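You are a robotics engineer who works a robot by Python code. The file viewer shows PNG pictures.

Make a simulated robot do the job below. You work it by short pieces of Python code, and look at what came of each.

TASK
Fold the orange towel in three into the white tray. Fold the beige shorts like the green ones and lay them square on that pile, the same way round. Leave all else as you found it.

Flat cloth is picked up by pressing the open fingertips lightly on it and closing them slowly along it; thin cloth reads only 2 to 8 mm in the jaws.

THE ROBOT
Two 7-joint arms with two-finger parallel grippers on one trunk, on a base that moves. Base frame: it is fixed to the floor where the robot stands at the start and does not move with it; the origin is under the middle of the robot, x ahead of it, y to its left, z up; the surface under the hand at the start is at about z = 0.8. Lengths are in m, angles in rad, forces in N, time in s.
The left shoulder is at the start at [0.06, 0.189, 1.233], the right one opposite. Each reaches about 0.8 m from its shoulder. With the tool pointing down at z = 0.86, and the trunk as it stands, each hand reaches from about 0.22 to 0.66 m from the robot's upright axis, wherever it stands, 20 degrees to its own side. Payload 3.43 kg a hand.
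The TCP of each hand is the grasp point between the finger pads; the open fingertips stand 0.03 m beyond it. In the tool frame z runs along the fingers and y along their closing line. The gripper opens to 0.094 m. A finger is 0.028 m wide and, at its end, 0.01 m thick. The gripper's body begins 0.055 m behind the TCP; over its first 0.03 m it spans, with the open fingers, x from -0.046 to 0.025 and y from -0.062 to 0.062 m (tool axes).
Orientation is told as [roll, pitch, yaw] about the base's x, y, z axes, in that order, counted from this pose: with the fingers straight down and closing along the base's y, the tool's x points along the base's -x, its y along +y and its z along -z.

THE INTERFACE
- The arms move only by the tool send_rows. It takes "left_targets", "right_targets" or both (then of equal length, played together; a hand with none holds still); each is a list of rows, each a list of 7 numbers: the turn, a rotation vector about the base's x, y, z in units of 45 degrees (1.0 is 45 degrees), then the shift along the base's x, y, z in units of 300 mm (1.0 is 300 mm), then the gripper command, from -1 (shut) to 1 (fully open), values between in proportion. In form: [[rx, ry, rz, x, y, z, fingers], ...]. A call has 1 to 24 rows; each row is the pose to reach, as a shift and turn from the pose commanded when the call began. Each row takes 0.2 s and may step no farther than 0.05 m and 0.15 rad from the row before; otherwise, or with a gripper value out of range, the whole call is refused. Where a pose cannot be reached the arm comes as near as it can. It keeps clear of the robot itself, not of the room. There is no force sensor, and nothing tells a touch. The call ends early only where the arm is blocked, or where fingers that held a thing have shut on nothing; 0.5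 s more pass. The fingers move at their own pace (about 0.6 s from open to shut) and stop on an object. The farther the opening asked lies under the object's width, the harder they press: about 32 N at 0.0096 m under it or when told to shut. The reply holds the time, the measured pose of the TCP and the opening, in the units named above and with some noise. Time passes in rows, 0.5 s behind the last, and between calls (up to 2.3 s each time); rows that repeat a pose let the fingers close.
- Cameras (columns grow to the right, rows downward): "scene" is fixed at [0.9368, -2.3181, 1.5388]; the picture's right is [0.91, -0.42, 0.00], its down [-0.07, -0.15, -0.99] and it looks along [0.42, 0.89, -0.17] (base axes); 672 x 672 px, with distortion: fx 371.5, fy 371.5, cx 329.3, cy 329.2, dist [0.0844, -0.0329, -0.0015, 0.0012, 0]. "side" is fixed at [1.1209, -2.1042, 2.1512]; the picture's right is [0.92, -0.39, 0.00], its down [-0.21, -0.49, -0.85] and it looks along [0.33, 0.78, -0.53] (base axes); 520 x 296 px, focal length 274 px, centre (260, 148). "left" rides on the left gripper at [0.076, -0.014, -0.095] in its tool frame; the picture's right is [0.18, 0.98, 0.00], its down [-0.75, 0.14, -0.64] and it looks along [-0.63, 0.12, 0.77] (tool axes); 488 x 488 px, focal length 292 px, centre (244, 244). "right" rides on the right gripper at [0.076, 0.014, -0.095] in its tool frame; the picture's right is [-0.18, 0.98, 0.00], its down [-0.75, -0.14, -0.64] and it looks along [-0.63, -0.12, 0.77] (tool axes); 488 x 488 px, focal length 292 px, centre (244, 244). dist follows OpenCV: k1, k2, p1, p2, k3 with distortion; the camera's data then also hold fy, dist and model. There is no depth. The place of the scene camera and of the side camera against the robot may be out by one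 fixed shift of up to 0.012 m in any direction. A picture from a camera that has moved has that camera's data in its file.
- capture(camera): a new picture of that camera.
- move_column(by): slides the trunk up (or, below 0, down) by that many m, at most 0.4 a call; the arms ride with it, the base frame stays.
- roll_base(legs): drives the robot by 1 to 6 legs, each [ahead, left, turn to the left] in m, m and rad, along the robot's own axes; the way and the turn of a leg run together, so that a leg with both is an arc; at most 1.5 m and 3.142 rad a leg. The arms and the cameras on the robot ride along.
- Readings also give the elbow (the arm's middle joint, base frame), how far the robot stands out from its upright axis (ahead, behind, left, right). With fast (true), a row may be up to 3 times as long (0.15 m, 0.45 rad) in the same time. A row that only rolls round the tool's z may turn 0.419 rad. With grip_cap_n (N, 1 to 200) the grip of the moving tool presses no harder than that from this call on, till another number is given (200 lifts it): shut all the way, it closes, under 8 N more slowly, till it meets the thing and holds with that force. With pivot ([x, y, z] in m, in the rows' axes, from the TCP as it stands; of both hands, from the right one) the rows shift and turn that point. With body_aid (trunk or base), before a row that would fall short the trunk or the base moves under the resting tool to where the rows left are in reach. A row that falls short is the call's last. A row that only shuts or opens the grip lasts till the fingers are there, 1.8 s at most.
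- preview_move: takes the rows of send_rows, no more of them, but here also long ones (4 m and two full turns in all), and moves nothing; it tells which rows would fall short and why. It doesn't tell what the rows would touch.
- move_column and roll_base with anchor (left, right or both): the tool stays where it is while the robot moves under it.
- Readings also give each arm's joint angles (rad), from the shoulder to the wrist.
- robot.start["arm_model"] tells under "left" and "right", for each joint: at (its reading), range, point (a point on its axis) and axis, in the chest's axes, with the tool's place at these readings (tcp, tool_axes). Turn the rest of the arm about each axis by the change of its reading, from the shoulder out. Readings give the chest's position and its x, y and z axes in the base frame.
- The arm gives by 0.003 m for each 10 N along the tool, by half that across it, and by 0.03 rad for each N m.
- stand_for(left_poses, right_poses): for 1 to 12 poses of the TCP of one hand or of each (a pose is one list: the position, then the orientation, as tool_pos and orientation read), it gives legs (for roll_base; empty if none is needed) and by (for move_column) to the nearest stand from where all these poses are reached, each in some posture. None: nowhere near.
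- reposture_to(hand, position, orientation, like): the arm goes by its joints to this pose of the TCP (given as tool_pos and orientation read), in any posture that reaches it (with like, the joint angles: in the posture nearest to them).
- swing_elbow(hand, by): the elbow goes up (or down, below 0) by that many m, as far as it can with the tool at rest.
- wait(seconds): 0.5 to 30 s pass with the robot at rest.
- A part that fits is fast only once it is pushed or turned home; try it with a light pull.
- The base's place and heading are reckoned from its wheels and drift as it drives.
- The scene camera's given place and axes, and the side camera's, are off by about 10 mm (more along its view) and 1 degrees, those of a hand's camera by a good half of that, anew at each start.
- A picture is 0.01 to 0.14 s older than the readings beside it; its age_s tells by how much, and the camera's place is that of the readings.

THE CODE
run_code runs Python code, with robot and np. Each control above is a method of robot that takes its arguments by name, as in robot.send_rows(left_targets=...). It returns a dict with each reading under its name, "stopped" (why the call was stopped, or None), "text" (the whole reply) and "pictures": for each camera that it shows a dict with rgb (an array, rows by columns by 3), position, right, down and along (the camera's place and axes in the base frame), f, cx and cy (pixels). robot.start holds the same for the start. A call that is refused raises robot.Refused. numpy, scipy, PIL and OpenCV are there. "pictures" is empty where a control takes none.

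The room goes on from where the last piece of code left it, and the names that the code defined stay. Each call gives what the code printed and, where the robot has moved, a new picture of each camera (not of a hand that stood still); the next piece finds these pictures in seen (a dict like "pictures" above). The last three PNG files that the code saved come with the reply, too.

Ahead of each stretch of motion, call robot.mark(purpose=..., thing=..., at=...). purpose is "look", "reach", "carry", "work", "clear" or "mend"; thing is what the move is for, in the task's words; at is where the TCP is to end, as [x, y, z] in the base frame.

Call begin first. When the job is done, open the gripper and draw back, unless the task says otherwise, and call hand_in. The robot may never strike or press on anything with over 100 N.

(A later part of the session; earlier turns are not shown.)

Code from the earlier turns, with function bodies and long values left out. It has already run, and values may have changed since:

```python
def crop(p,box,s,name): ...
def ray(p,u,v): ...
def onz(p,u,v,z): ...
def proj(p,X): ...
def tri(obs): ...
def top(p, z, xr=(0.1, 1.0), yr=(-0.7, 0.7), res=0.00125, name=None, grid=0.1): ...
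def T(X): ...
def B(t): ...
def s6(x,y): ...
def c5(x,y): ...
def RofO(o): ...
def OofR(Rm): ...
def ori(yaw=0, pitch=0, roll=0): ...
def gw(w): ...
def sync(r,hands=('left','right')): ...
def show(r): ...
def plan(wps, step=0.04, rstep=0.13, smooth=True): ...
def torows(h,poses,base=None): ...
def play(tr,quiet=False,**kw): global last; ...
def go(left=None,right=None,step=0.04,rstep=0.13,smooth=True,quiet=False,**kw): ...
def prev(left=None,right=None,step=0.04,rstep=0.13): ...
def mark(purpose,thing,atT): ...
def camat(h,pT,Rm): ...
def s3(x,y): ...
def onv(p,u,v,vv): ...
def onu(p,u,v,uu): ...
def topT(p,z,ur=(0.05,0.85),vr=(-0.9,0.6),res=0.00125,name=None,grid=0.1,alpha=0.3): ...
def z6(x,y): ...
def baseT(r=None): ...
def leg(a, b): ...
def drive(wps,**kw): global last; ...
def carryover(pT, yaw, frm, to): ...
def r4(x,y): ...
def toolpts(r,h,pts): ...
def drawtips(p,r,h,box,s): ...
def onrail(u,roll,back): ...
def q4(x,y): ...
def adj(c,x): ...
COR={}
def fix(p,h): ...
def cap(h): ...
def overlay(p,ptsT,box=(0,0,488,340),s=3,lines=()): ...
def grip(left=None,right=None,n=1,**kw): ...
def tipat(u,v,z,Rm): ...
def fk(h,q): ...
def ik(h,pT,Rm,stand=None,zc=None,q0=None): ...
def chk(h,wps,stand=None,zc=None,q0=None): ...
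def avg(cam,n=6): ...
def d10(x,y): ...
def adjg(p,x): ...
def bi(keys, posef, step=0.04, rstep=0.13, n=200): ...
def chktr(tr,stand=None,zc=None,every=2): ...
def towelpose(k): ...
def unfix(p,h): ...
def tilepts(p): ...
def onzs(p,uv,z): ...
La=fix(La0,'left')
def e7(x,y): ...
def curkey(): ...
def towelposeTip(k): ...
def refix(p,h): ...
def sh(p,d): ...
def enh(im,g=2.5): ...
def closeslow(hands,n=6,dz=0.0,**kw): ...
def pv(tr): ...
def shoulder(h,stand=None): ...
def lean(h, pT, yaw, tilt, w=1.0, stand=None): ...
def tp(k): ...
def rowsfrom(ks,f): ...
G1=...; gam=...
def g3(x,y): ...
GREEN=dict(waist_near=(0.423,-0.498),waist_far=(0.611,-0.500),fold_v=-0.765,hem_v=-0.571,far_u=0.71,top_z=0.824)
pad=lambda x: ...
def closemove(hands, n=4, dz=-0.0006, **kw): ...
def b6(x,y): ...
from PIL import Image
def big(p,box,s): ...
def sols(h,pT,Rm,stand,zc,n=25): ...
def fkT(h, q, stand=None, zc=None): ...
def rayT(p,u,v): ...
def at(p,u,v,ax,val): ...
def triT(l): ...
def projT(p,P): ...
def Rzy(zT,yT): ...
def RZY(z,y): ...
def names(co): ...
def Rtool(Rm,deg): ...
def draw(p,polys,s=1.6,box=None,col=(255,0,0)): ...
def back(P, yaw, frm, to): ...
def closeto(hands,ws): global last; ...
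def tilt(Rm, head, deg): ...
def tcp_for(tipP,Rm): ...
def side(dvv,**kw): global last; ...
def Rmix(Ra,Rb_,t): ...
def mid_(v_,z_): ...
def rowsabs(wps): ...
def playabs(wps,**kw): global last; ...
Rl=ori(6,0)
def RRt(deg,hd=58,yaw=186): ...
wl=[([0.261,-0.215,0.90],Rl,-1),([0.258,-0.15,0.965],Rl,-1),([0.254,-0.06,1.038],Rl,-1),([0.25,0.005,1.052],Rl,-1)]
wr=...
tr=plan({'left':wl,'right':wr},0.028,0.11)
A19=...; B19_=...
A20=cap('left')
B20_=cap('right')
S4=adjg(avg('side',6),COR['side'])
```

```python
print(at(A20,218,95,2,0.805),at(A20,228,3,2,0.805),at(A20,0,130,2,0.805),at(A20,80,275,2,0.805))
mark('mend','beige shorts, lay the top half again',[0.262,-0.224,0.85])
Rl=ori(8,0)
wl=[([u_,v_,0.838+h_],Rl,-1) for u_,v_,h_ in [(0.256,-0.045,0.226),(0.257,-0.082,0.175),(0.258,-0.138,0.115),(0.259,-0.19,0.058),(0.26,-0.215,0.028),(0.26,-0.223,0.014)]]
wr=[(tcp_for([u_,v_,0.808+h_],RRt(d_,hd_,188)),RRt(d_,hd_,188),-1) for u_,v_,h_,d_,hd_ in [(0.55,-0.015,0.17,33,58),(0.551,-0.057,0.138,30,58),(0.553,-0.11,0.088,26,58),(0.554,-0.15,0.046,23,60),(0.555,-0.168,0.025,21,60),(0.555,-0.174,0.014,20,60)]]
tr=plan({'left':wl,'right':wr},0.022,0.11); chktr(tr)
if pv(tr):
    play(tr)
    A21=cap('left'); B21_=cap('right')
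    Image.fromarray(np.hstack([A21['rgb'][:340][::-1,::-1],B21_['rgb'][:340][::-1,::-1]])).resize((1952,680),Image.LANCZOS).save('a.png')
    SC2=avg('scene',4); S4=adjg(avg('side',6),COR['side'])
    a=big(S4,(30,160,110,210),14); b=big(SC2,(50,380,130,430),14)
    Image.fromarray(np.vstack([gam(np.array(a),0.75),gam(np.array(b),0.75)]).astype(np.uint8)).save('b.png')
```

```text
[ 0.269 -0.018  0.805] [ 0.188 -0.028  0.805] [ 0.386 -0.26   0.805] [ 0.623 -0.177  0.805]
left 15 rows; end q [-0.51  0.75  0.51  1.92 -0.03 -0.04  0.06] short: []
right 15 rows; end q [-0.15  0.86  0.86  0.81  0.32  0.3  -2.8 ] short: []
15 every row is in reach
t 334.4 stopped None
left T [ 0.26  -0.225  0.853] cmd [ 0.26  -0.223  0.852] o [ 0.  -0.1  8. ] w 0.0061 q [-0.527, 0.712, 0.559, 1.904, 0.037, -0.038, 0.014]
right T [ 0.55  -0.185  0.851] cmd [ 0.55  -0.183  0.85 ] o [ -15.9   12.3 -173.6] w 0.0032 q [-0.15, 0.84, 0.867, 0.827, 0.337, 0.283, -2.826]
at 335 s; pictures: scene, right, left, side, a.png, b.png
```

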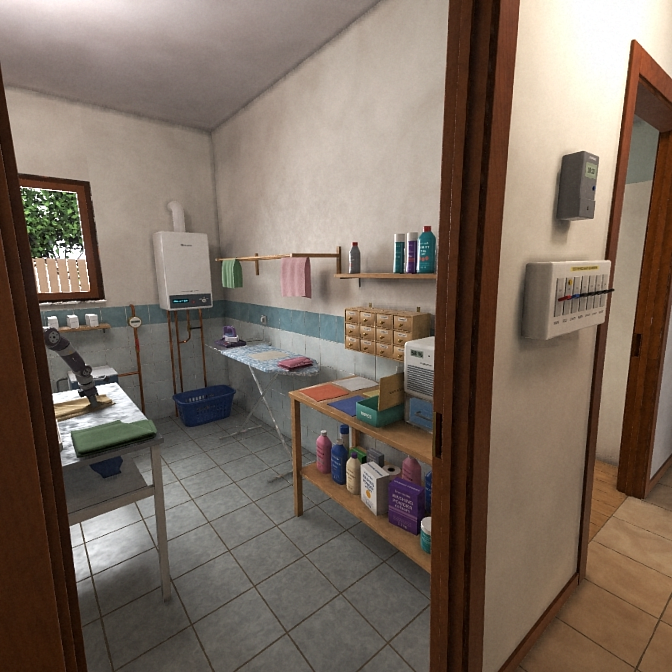

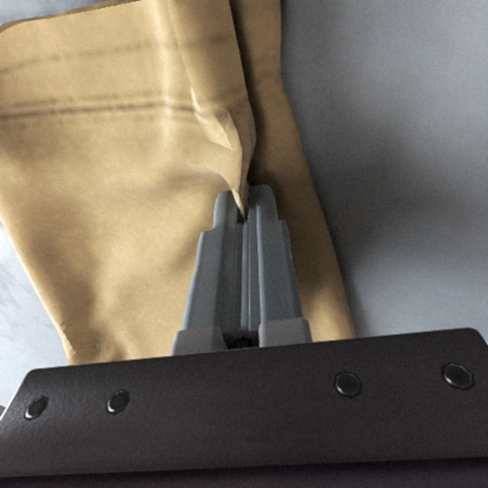

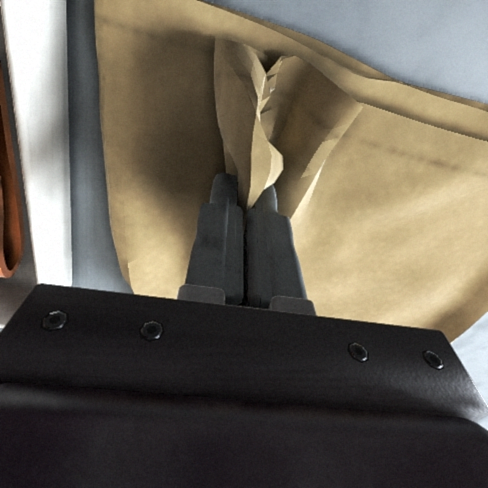

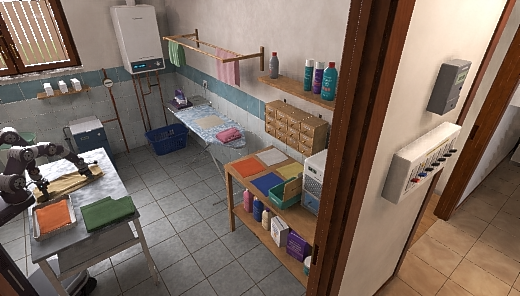

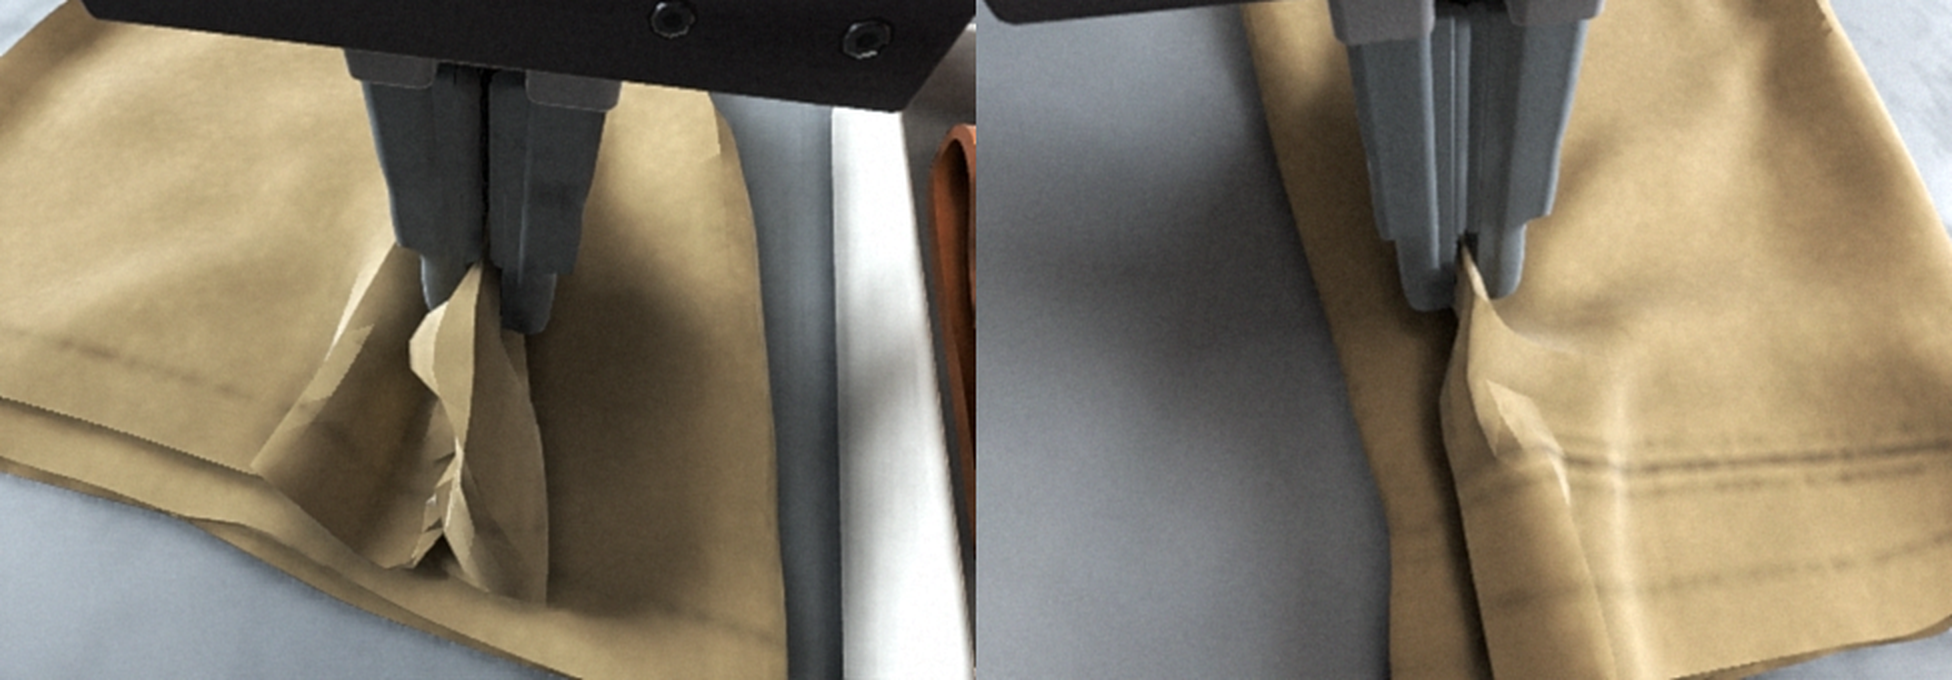

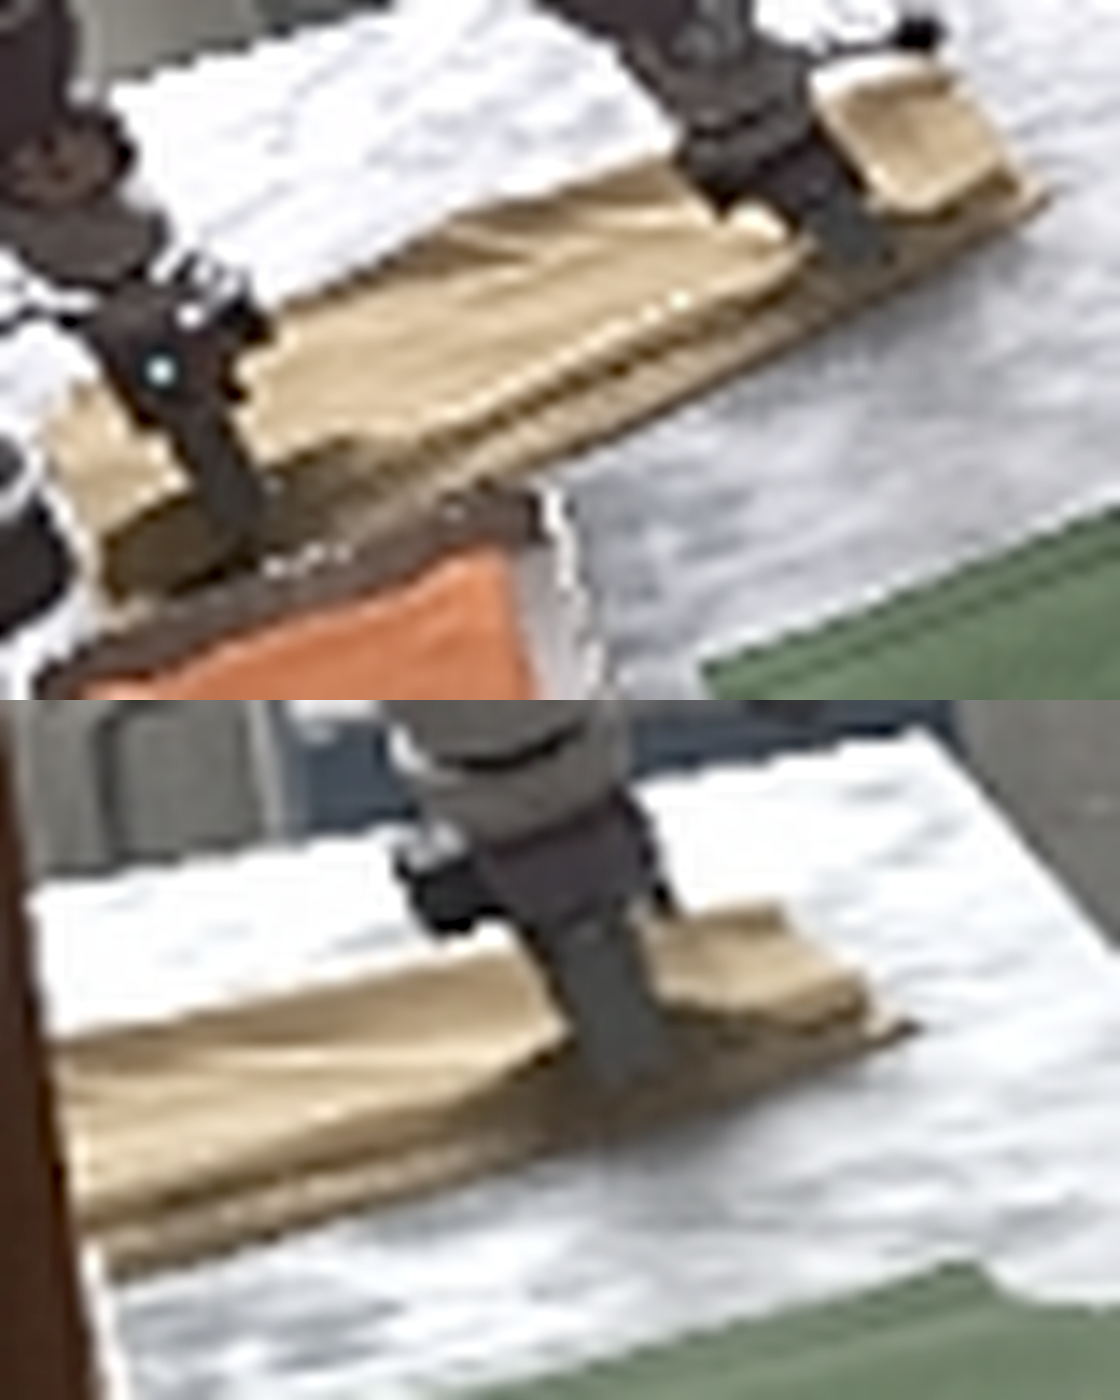

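```python
ims=[topT(A21,0.812,(0.15,0.45),(-0.33,0.05),0.0005,grid=0.02,alpha=0.15),topT(B21_,0.812,(0.38,0.68),(-0.28,0.10),0.0005,grid=0.02,alpha=0.15)]
Image.fromarray(np.hstack(ims)).save('a.png')
topT(S4,0.812,(0.10,0.72),(-0.35,0.15),0.0007,name='b.png',grid=0.05);
```

```text
at 335 s; pictures: a.png, b.png
```

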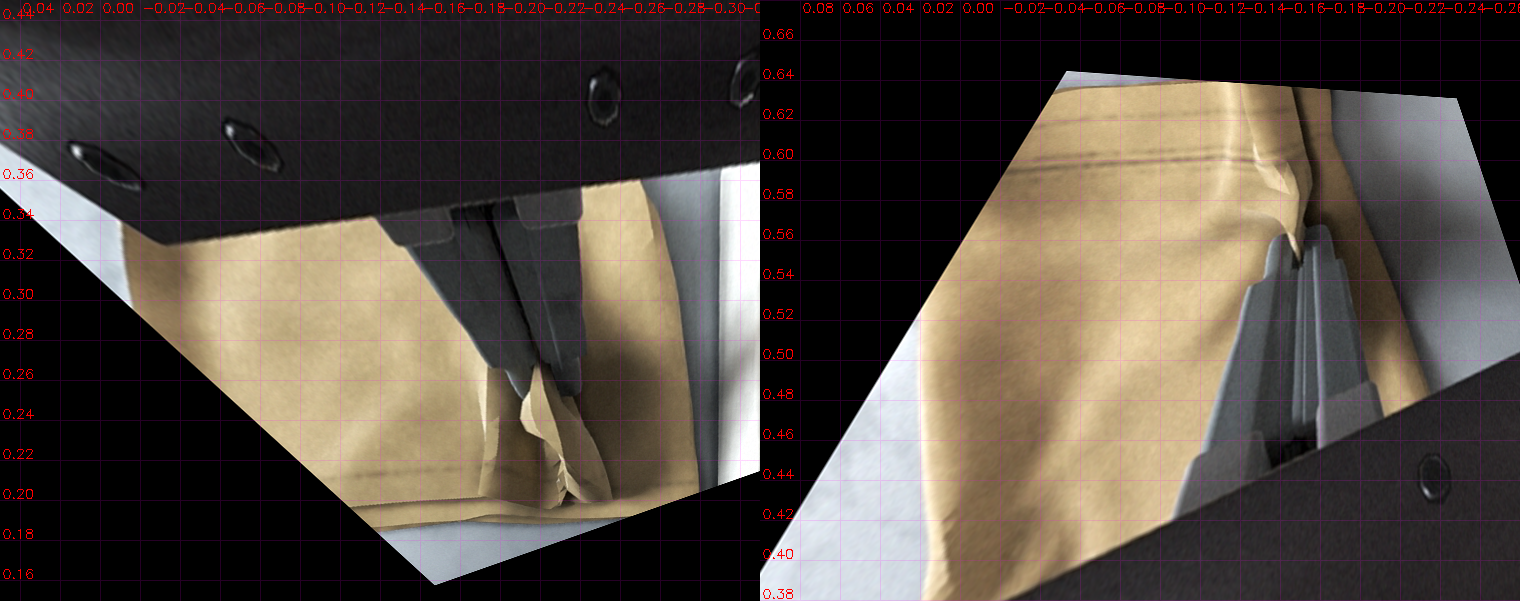

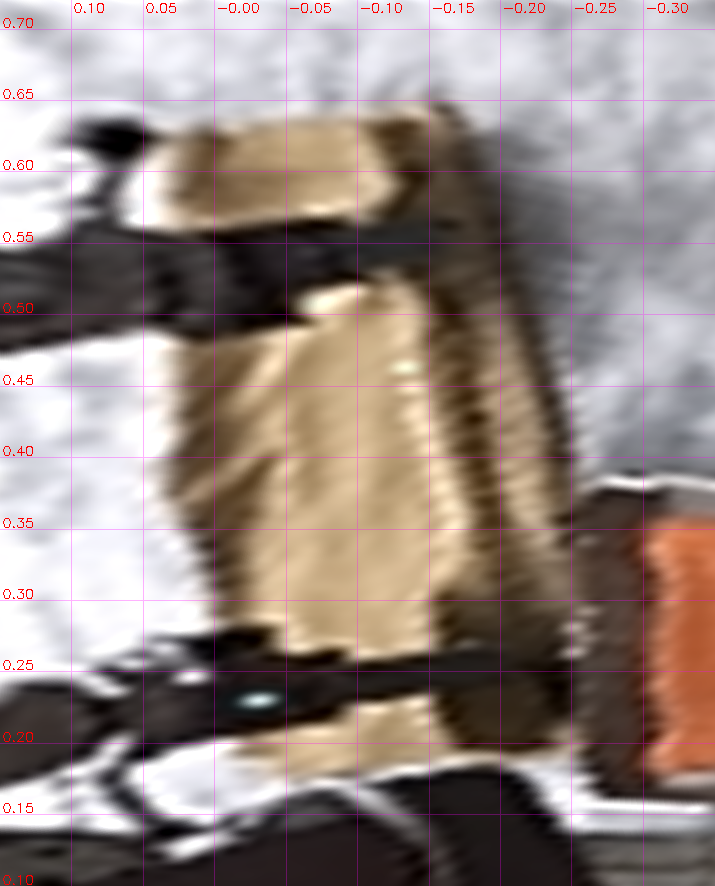

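```python
mark('mend','beige shorts, stroke the seam flat',[0.262,-0.278,0.847])
Rr=RRt(20,60,188)
wl=[([0.257,-0.232,0.851],Rl,-1),([0.256,-0.24,0.849],Rl,-1),([0.256,-0.24,0.849],Rl,gw(0.03)),([0.256,-0.243,0.849],Rl,gw(0.055)),([0.256,-0.247,0.848],Rl,gw(0.06)),([0.257,-0.255,0.846],Rl,gw(0.058)),([0.258,-0.263,0.846],Rl,gw(0.046)),([0.259,-0.27,0.846],Rl,gw(0.032)),([0.26,-0.277,0.846],Rl,gw(0.018)),([0.26,-0.277,0.846],Rl,gw(0.018))]
wr=[(tcp_for([u_,v_,z_],Rr),Rr,g_) for u_,v_,z_,g_ in [(0.557,-0.177,0.821,-1),(0.558,-0.179,0.82,-1),(0.558,-0.179,0.82,gw(0.02)),(0.558,-0.181,0.819,gw(0.026)),(0.559,-0.186,0.817,gw(0.026)),(0.56,-0.193,0.815,gw(0.026)),(0.561,-0.2,0.815,gw(0.026)),(0.562,-0.207,0.815,gw(0.026)),(0.563,-0.213,0.815,gw(0.026)),(0.563,-0.213,0.815,gw(0.026))]]
playabs({'left':wl,'right':wr})
A22=cap('left'); B22_=cap('right')
Image.fromarray(np.hstack([A22['rgb'][:340][::-1,::-1],B22_['rgb'][:340][::-1,::-1]])).resize((1952,680),Image.LANCZOS).save('a.png')
SC2=avg('scene',4); S4=adjg(avg('side',6),COR['side'])
a=big(S4,(30,160,110,210),14); b=big(SC2,(50,380,130,430),14)
Image.fromarray(np.vstack([gam(np.array(a),0.75),gam(np.array(b),0.75)]).astype(np.uint8)).save('b.png')
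```

```text
t 337.9 stopped None
left T [ 0.26  -0.278  0.847] cmd [ 0.26  -0.277  0.846] o [0.  0.3 8. ] w 0.0183 q [-0.707, 0.737, 0.543, 1.902, -0.002, -0.037, 0.232]
right T [ 0.559 -0.223  0.843] cmd [ 0.558 -0.222  0.843] o [ -16.    12.1 -173.6] w 0.0261 q [-0.072, 0.744, 1.065, 0.735, 0.428, 0.295, -2.988]
at 338 s; pictures: scene, right, left, side, a.png, b.png
```

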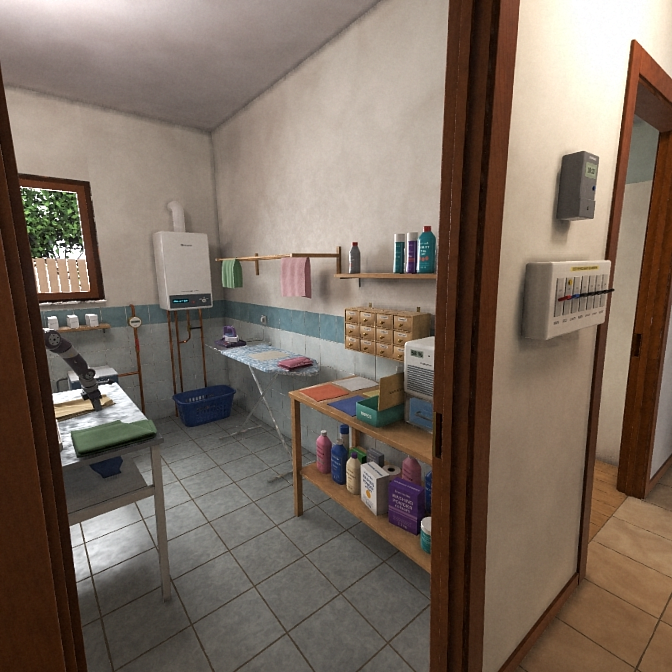

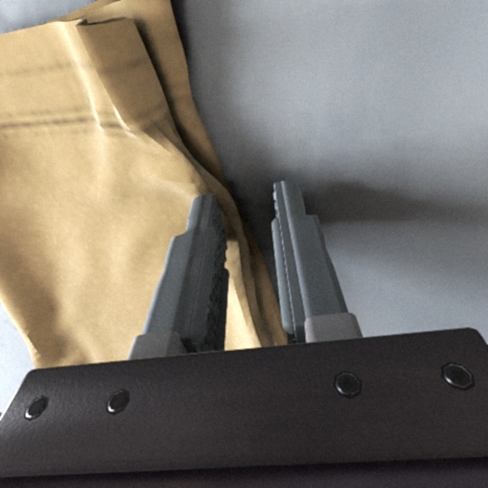

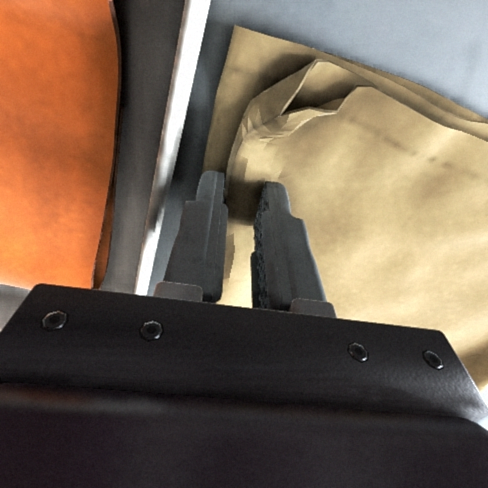

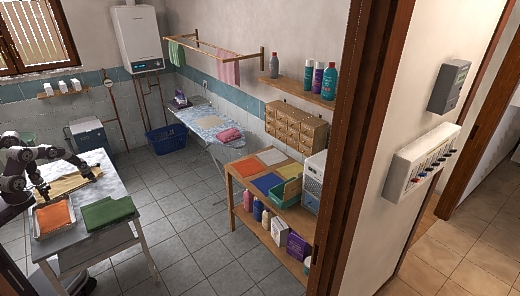

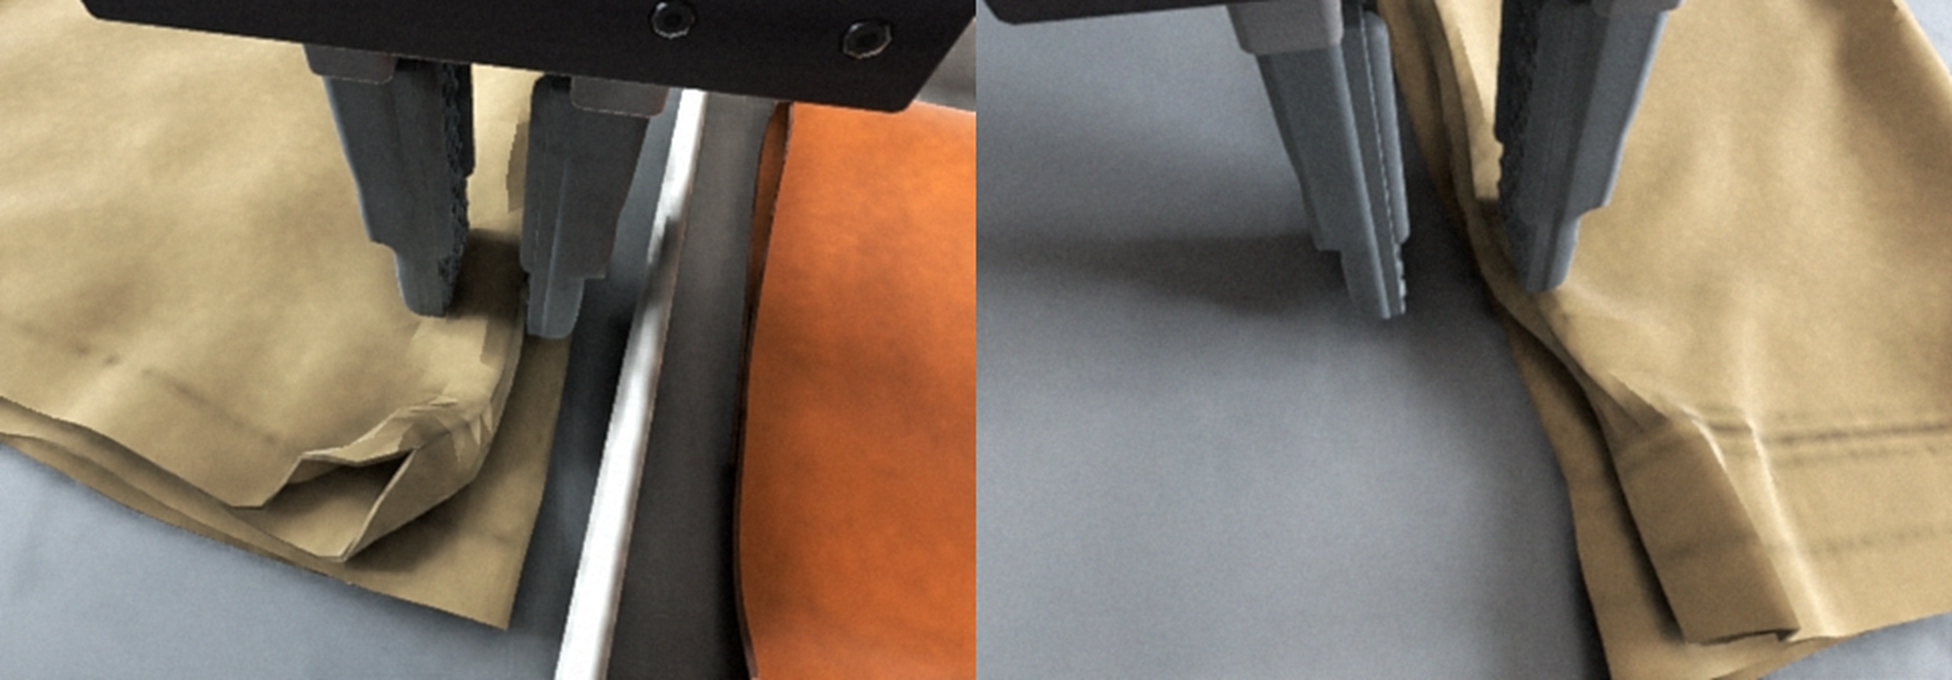

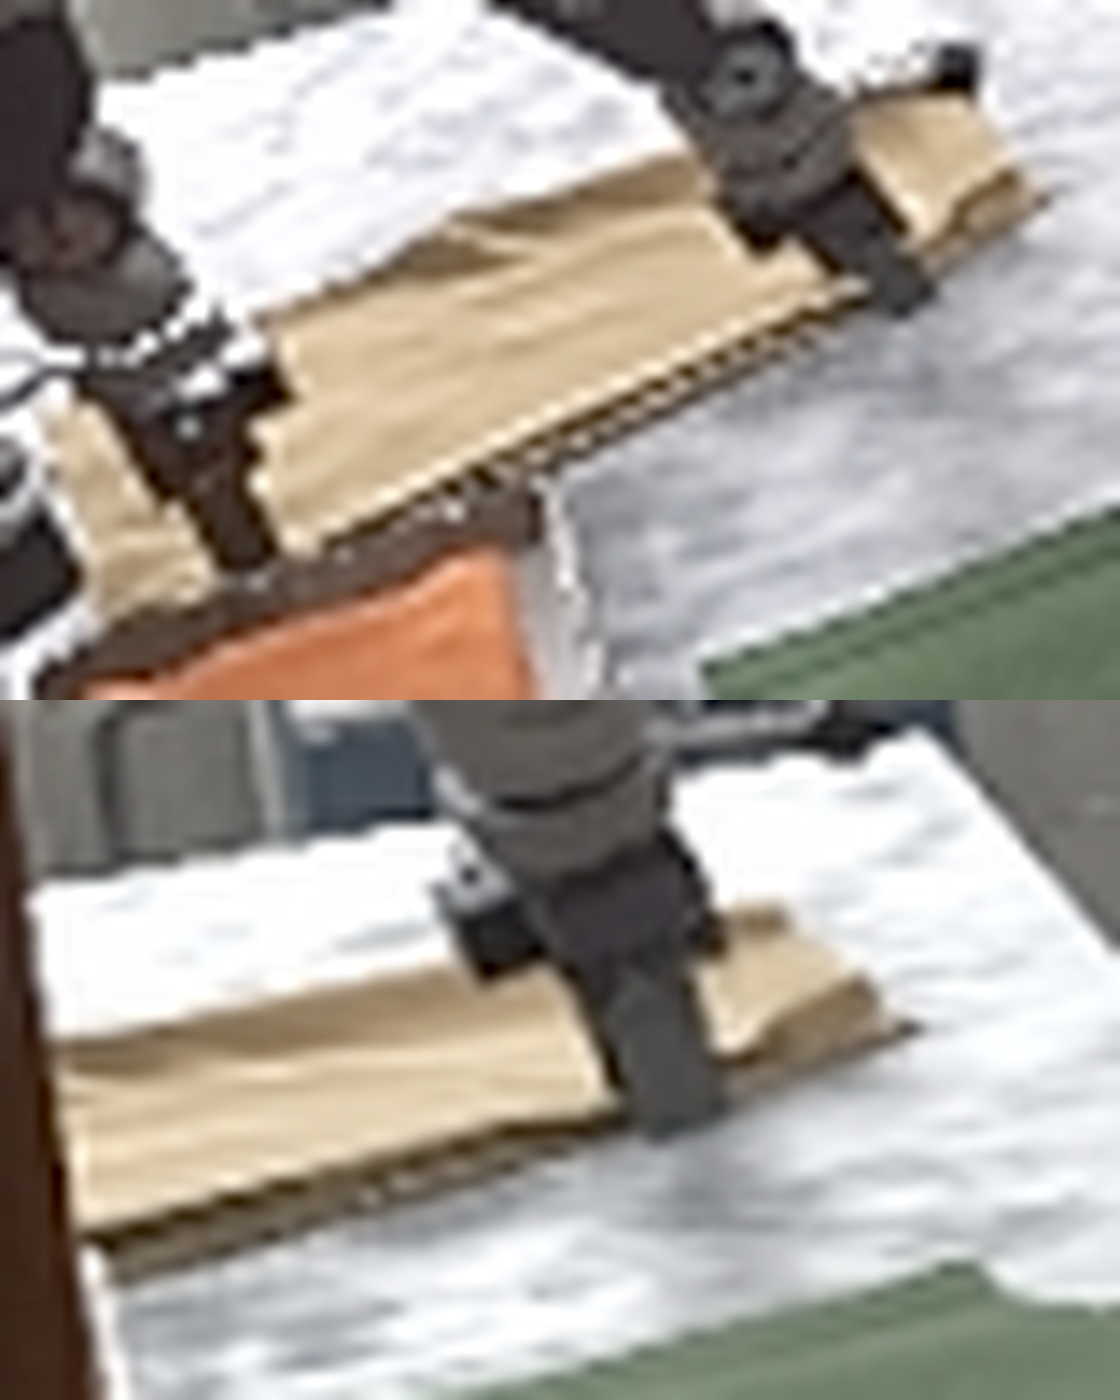

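```python
print('ear',at(A22,282,113,2,0.825),at(A22,357,87,2,0.812),at(A22,318,60,2,0.812),'lower corner',at(A22,234,26,2,0.804),'rim',at(A22,205,20,2,0.835))
print('flap',at(B22_,85,22,2,0.825),at(B22_,135,18,2,0.82),at(B22_,128,128,2,0.825),at(B22_,167,105,2,0.82))
Re=ori(-38,0); Rw=RRt(19,52,180); g0=gw(0.002)
wl=[([0.258,-0.268,0.868],ori(0,0),gw(0.012)),([0.254,-0.235,0.872],ori(-22,0),g0),([0.25,-0.214,0.858],Re,g0),([0.246,-0.217,0.846],Re,g0),([0.222,-0.247,0.845],Re,g0),([0.197,-0.278,0.845],Re,g0)]
wr=[(tcp_for(P_,R_),R_,g_) for P_,R_,g_ in [([0.572,-0.205,0.842],RRt(20,57,185),gw(0.015)),([0.60,-0.15,0.85],Rw,g0),([0.616,-0.118,0.835],Rw,g0),([0.618,-0.122,0.822],Rw,g0),([0.621,-0.155,0.821],Rw,g0),([0.624,-0.188,0.82],Rw,g0)]]
tr=plan({'left':wl,'right':wr},0.016,0.1); chktr(tr); ok=pv(tr)
```

```text
ear [ 0.213 -0.278  0.825] [ 0.197 -0.251  0.812] [ 0.194 -0.27   0.812] lower corner [ 0.195 -0.303  0.804] rim [ 0.195 -0.312  0.835]
flap [ 0.639 -0.155  0.825] [ 0.64  -0.173  0.82 ] [ 0.603 -0.165  0.825] [ 0.611 -0.182  0.82 ]
left 15 rows; end q [-0.72  0.23  1.31  1.61 -0.38 -0.   -0.18] short: []
right 15 rows; end q [-0.06  1.04  0.73  0.59  0.17  0.46 -2.6 ] short: []
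15 every row is in reach
at 338 s; pictures: scene, side
```

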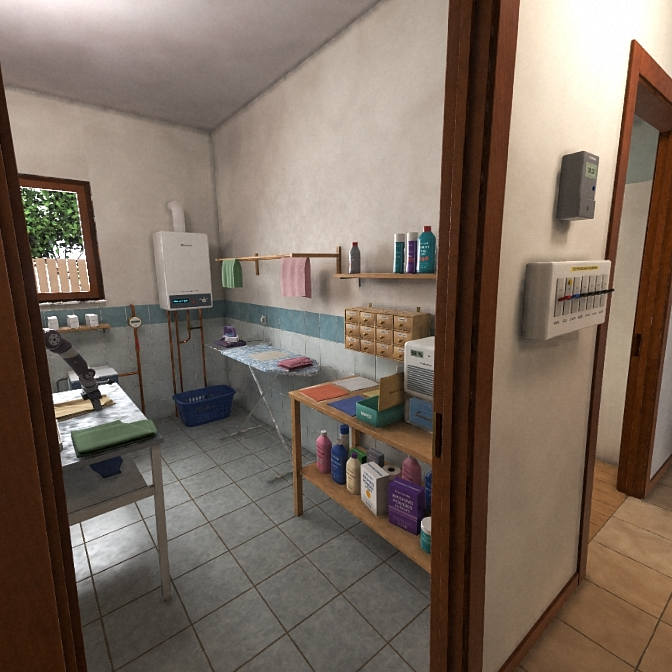

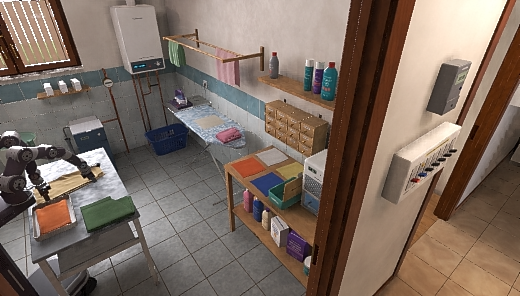

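```python
Re=ori(-42,0)
wl=[([0.259,-0.272,0.866],ori(0,0),gw(0.012)),([0.258,-0.252,0.868],ori(-22,0),g0),([0.254,-0.241,0.857],Re,g0),([0.248,-0.245,0.845],Re,g0),([0.223,-0.265,0.844],Re,g0),([0.196,-0.283,0.844],Re,g0)]
wr=[(tcp_for(P_,R_),R_,g_) for P_,R_,g_ in [([0.572,-0.205,0.842],RRt(20,57,185),gw(0.015)),([0.60,-0.155,0.85],Rw,g0),([0.616,-0.126,0.835],Rw,g0),([0.618,-0.13,0.822],Rw,g0),([0.622,-0.162,0.821],Rw,g0),([0.626,-0.194,0.82],Rw,g0)]]
tr=plan({'left':wl,'right':wr},0.016,0.1)
mark('mend','beige shorts, stroke the two corners flat',[0.196,-0.283,0.844])
if pv(tr):
    play(tr)
    A23=cap('left'); B23_=cap('right')
    Image.fromarray(np.hstack([A23['rgb'][:340][::-1,::-1],B23_['rgb'][:340][::-1,::-1]])).resize((1952,680),Image.LANCZOS).save('a.png')
```

```text
15 every row is in reach
t 341.6 stopped None
left T [ 0.197 -0.283  0.844] cmd [ 0.196 -0.283  0.844] o [  0.   -0.1 -41.9] w 0.0026 q [-0.754, 0.71, 0.621, 2.073, -0.003, -0.267, -0.588]
right T [ 0.621 -0.203  0.848] cmd [ 0.62  -0.202  0.848] o [ -15.5   11.5 -181.5] w 0.0029 q [-0.042, 1.019, 0.738, 0.63, 0.206, 0.436, -2.658]
at 342 s; pictures: scene, right, left, side, a.png
```

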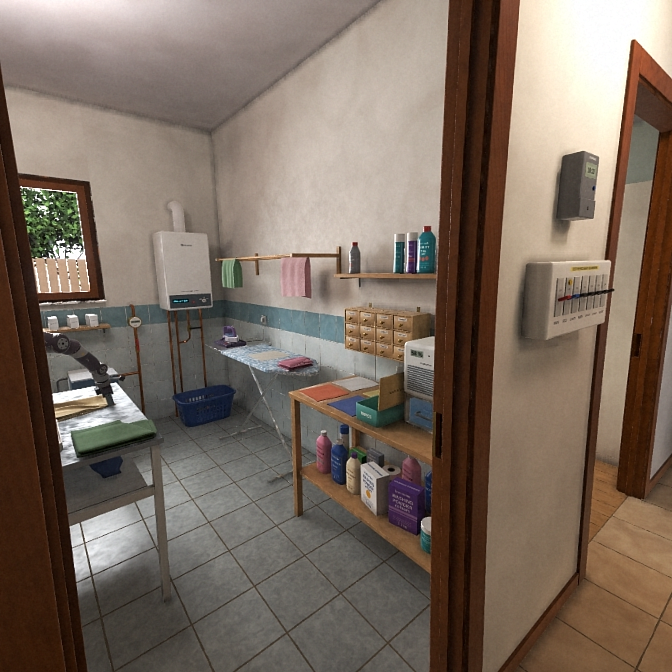

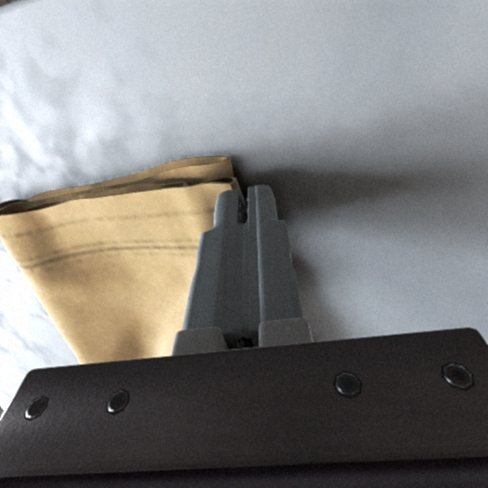

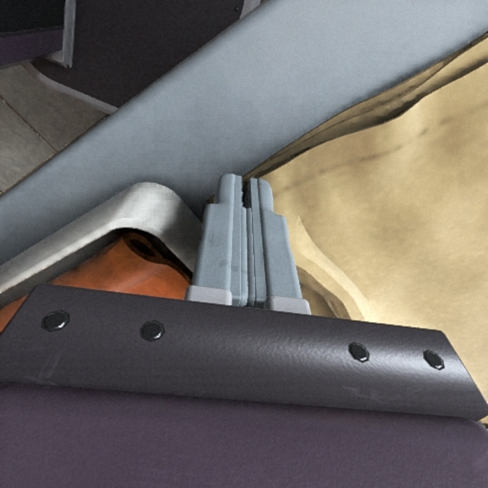

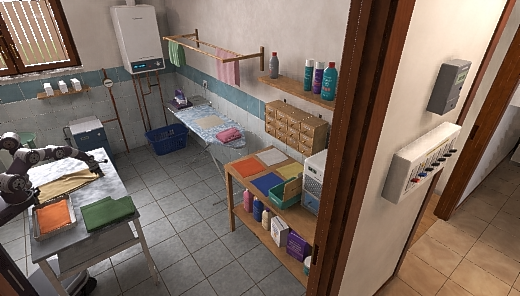

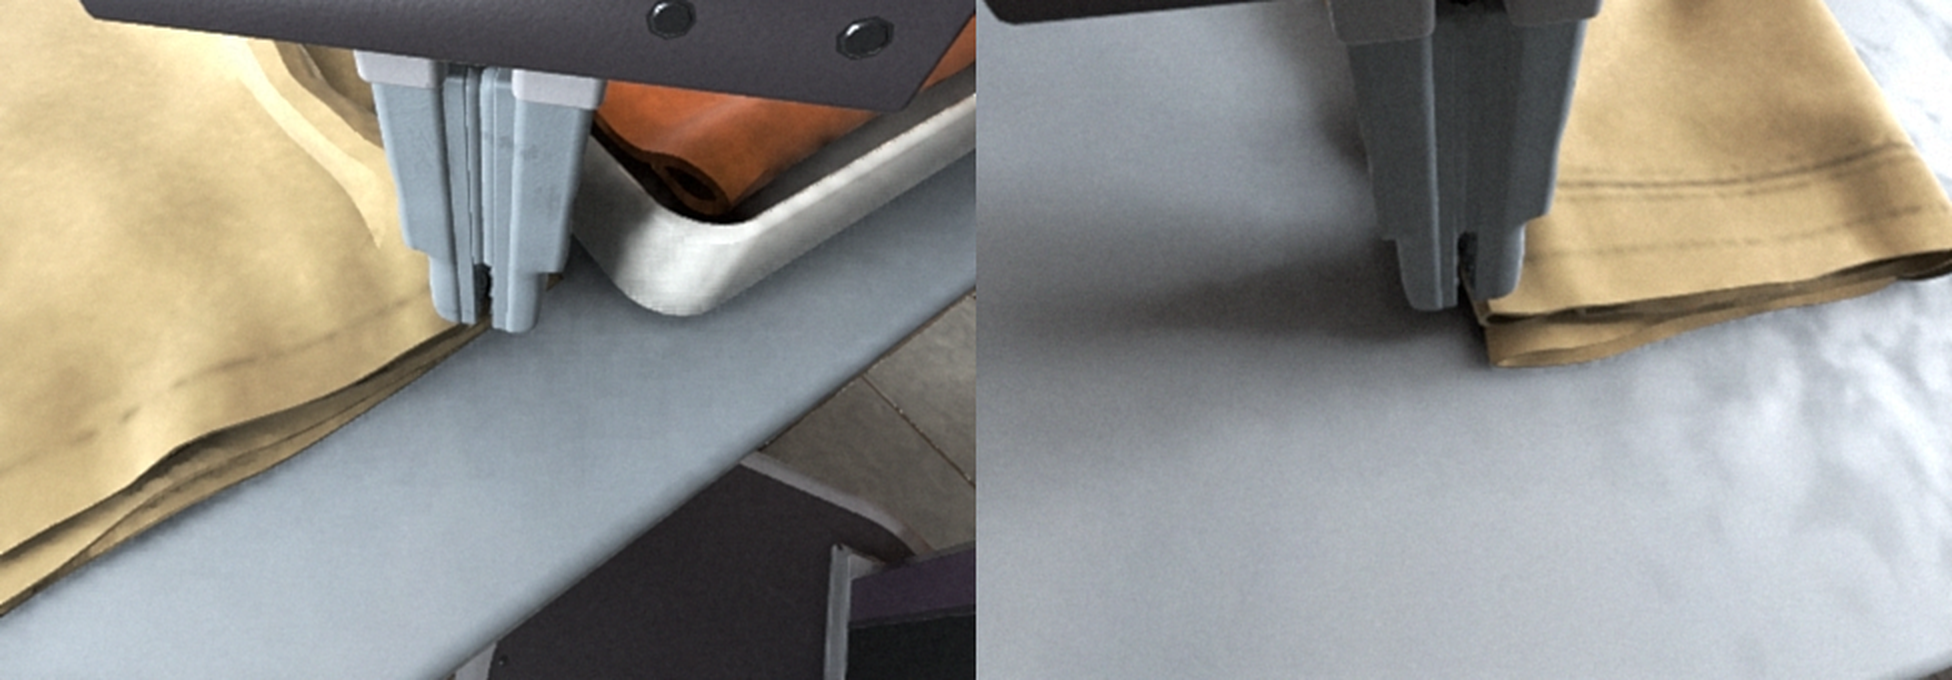

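```python
mark('reach','beige shorts, crosswise fold line',[0.375,-0.03,1.02])
b=baseT(); nb=(-0.02,-0.135,3)
PL,yl=back([0.372,-0.028,1.03],-87,b,nb); PR,yr=back([0.382,-0.215,1.03],93,b,nb); print(PL,yl,PR,yr)
tr=plan({'left':[([0.203,-0.277,0.89],Re,g0),([0.24,-0.2,0.98],ori(-48,0),gw(0.04)),(PL,ori(yl,0),gw(0.07))],
         'right':[(tcp_for([0.62,-0.2,0.87],Rw),Rw,g0),([0.52,-0.25,0.99],RRt(8,48,155),gw(0.04)),(PR,ori(yr,0),gw(0.07))]},0.035,0.12); chktr(tr)
if pv(tr):
    play(tr)
    A24=cap('left'); B24_=cap('right')
    drive([nb])
    A25=cap('left'); B25_=cap('right')
    ims=[topT(p_,0.812,(0.13,0.69),(-0.36,0.08),0.0008,grid=0.05,alpha=0.2) for p_ in (A24,B24_,A25,B25_)]
    Image.fromarray(np.vstack([np.hstack(ims[:2]),np.hstack(ims[2:])])).save('a.png')
    S4=adjg(avg('side',6),COR['side']); topT(S4,0.812,(0.10,0.72),(-0.35,0.15),0.0007,name='b.png',grid=0.05)
```

```text
[ 0.304 -0.142  1.03 ] -54.62455916215763 [ 0.413 -0.294  1.03 ] 125.37544083784238
left 10 rows; end q [-0.29  0.41  0.23  1.97  0.    0.54 -1.28] short: []
right 10 rows; end q [-0.26 -0.    0.95  1.49 -0.    0.7  -1.32] short: []
10 every row is in reach
t 344.1 stopped None
left T [ 0.305 -0.142  1.03 ] cmd [ 0.304 -0.142  1.03 ] o [ -0.3   0.1 -54.4] w 0.0702 q [-0.3, 0.415, 0.211, 1.976, 0.0, 0.545, -1.265]
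right T [ 0.413 -0.295  1.029] cmd [ 0.413 -0.294  1.03 ] o [  0.    0.2 125.5] w 0.0696 q [-0.251, -0.038, 1.005, 1.459, -0.005, 0.716, -1.318]
base [-0.017 -0.137  2.144] None
t 346.3 stopped None
left T [ 0.376 -0.038  1.031] cmd [ 0.376 -0.038  1.031] o [ -0.1   0.2 -87.5] w 0.0702 q [-0.302, 0.412, 0.211, 1.979, -0.002, 0.539, -1.264]
right T [ 0.383 -0.225  1.03 ] cmd [ 0.383 -0.225  1.03 ] o [ 0.2  0.  92.4] w 0.0696 q [-0.251, -0.037, 1.004, 1.457, -0.003, 0.719, -1.321]
at 346 s; pictures: scene, right, left, side, a.png, b.png
```

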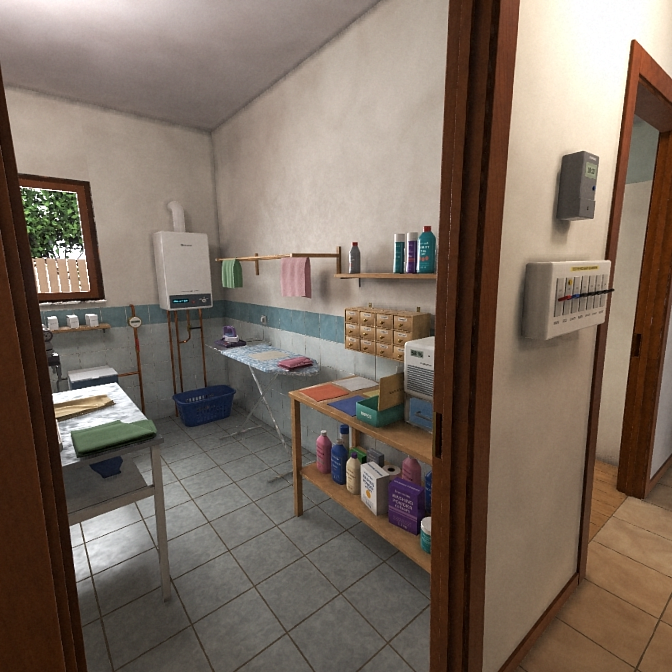

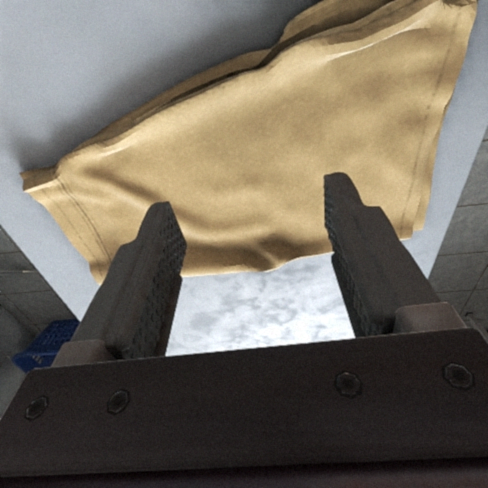

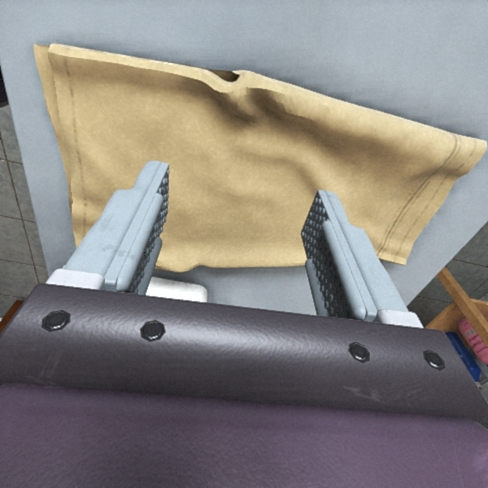

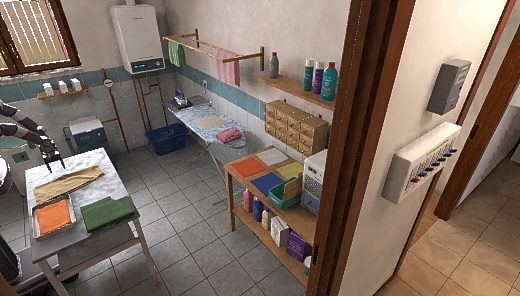

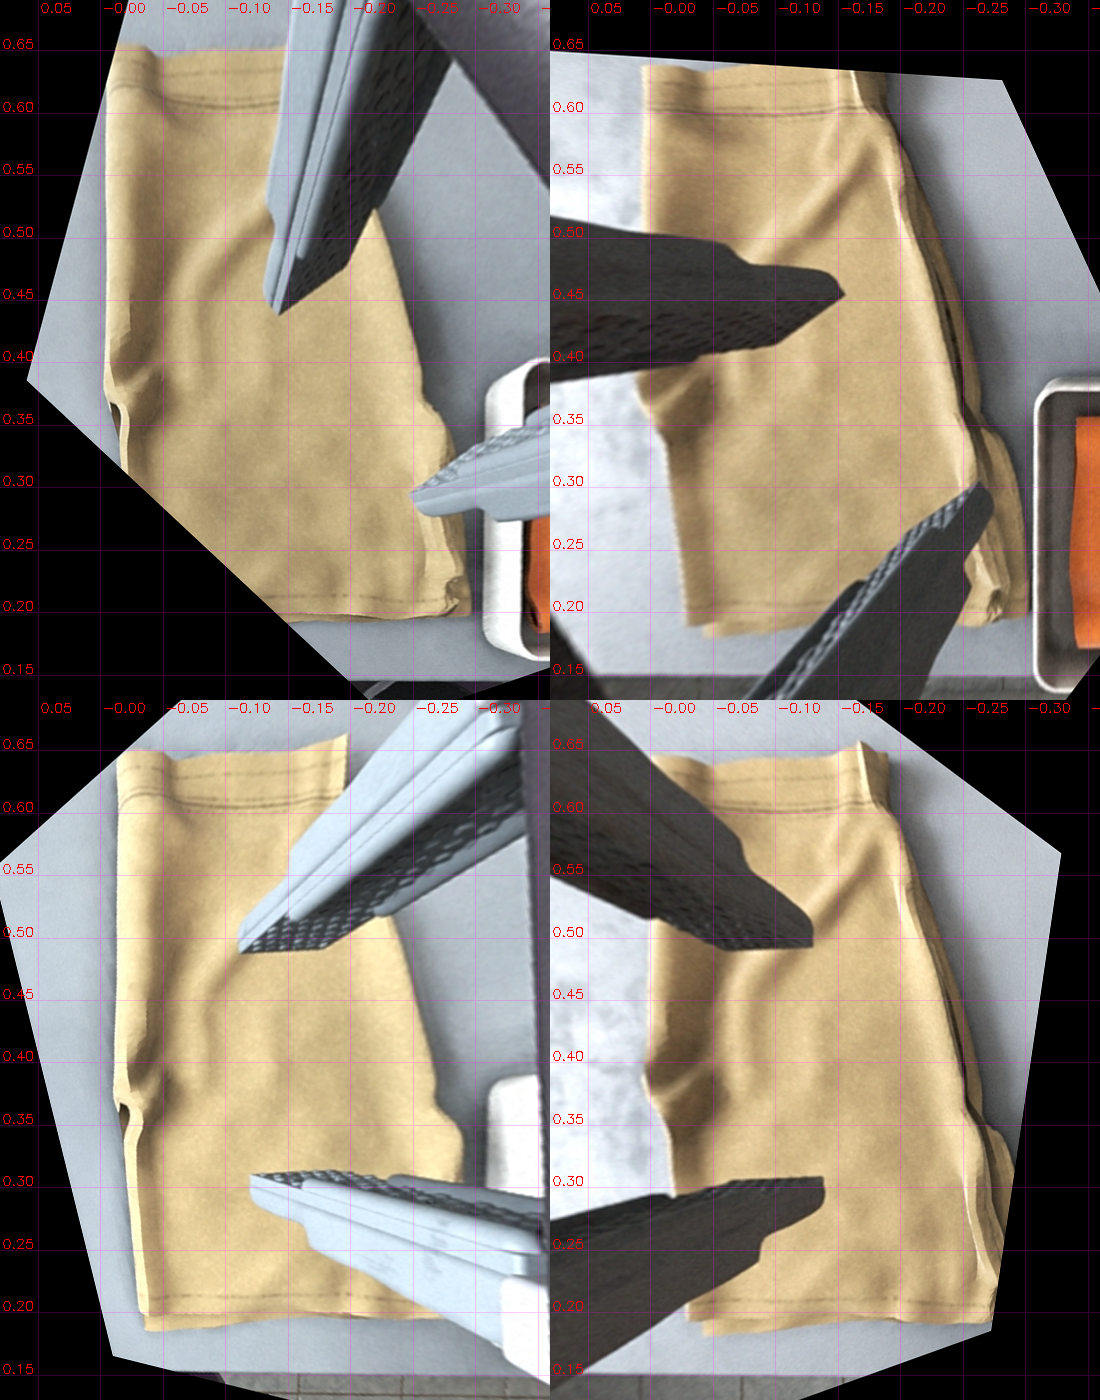

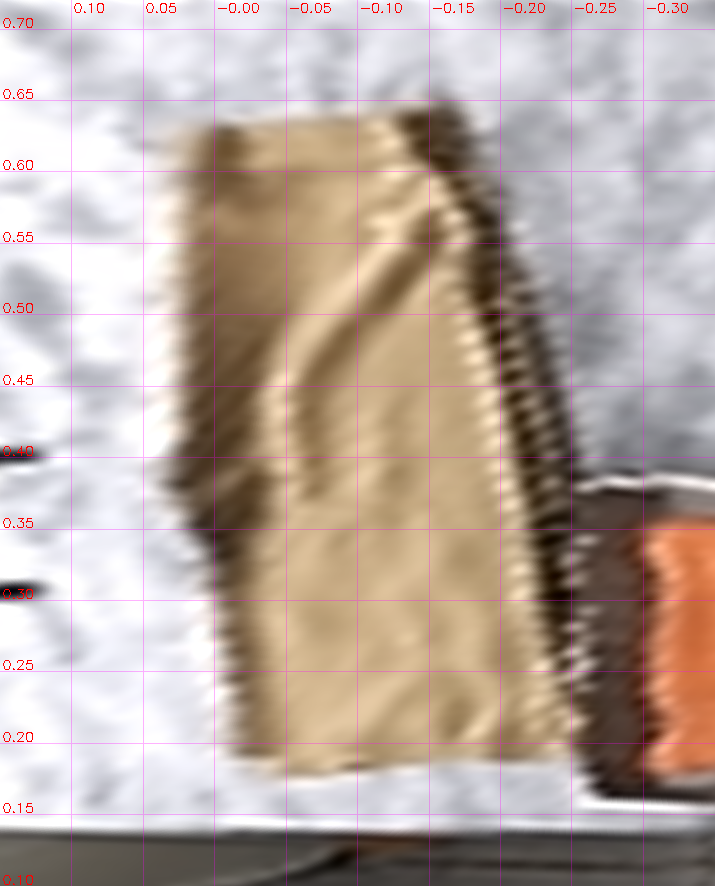

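```python
print(GREEN)
ims=[topT(p_,0.822,(0.38,0.78),(-0.84,-0.44),0.0007,grid=0.05,alpha=0.2) for p_ in (G1,La,S4)]
Image.fromarray(np.hstack(ims)).save('a.png')
Image.fromarray(G1['rgb'][::-1,::-1]).resize((976,976),Image.LANCZOS).save('b.png')
```

```text
{'waist_near': (0.423, -0.498), 'waist_far': (0.611, -0.5), 'fold_v': -0.765, 'hem_v': -0.571, 'far_u': 0.71, 'top_z': 0.824}
at 346 s; pictures: a.png, b.png
```

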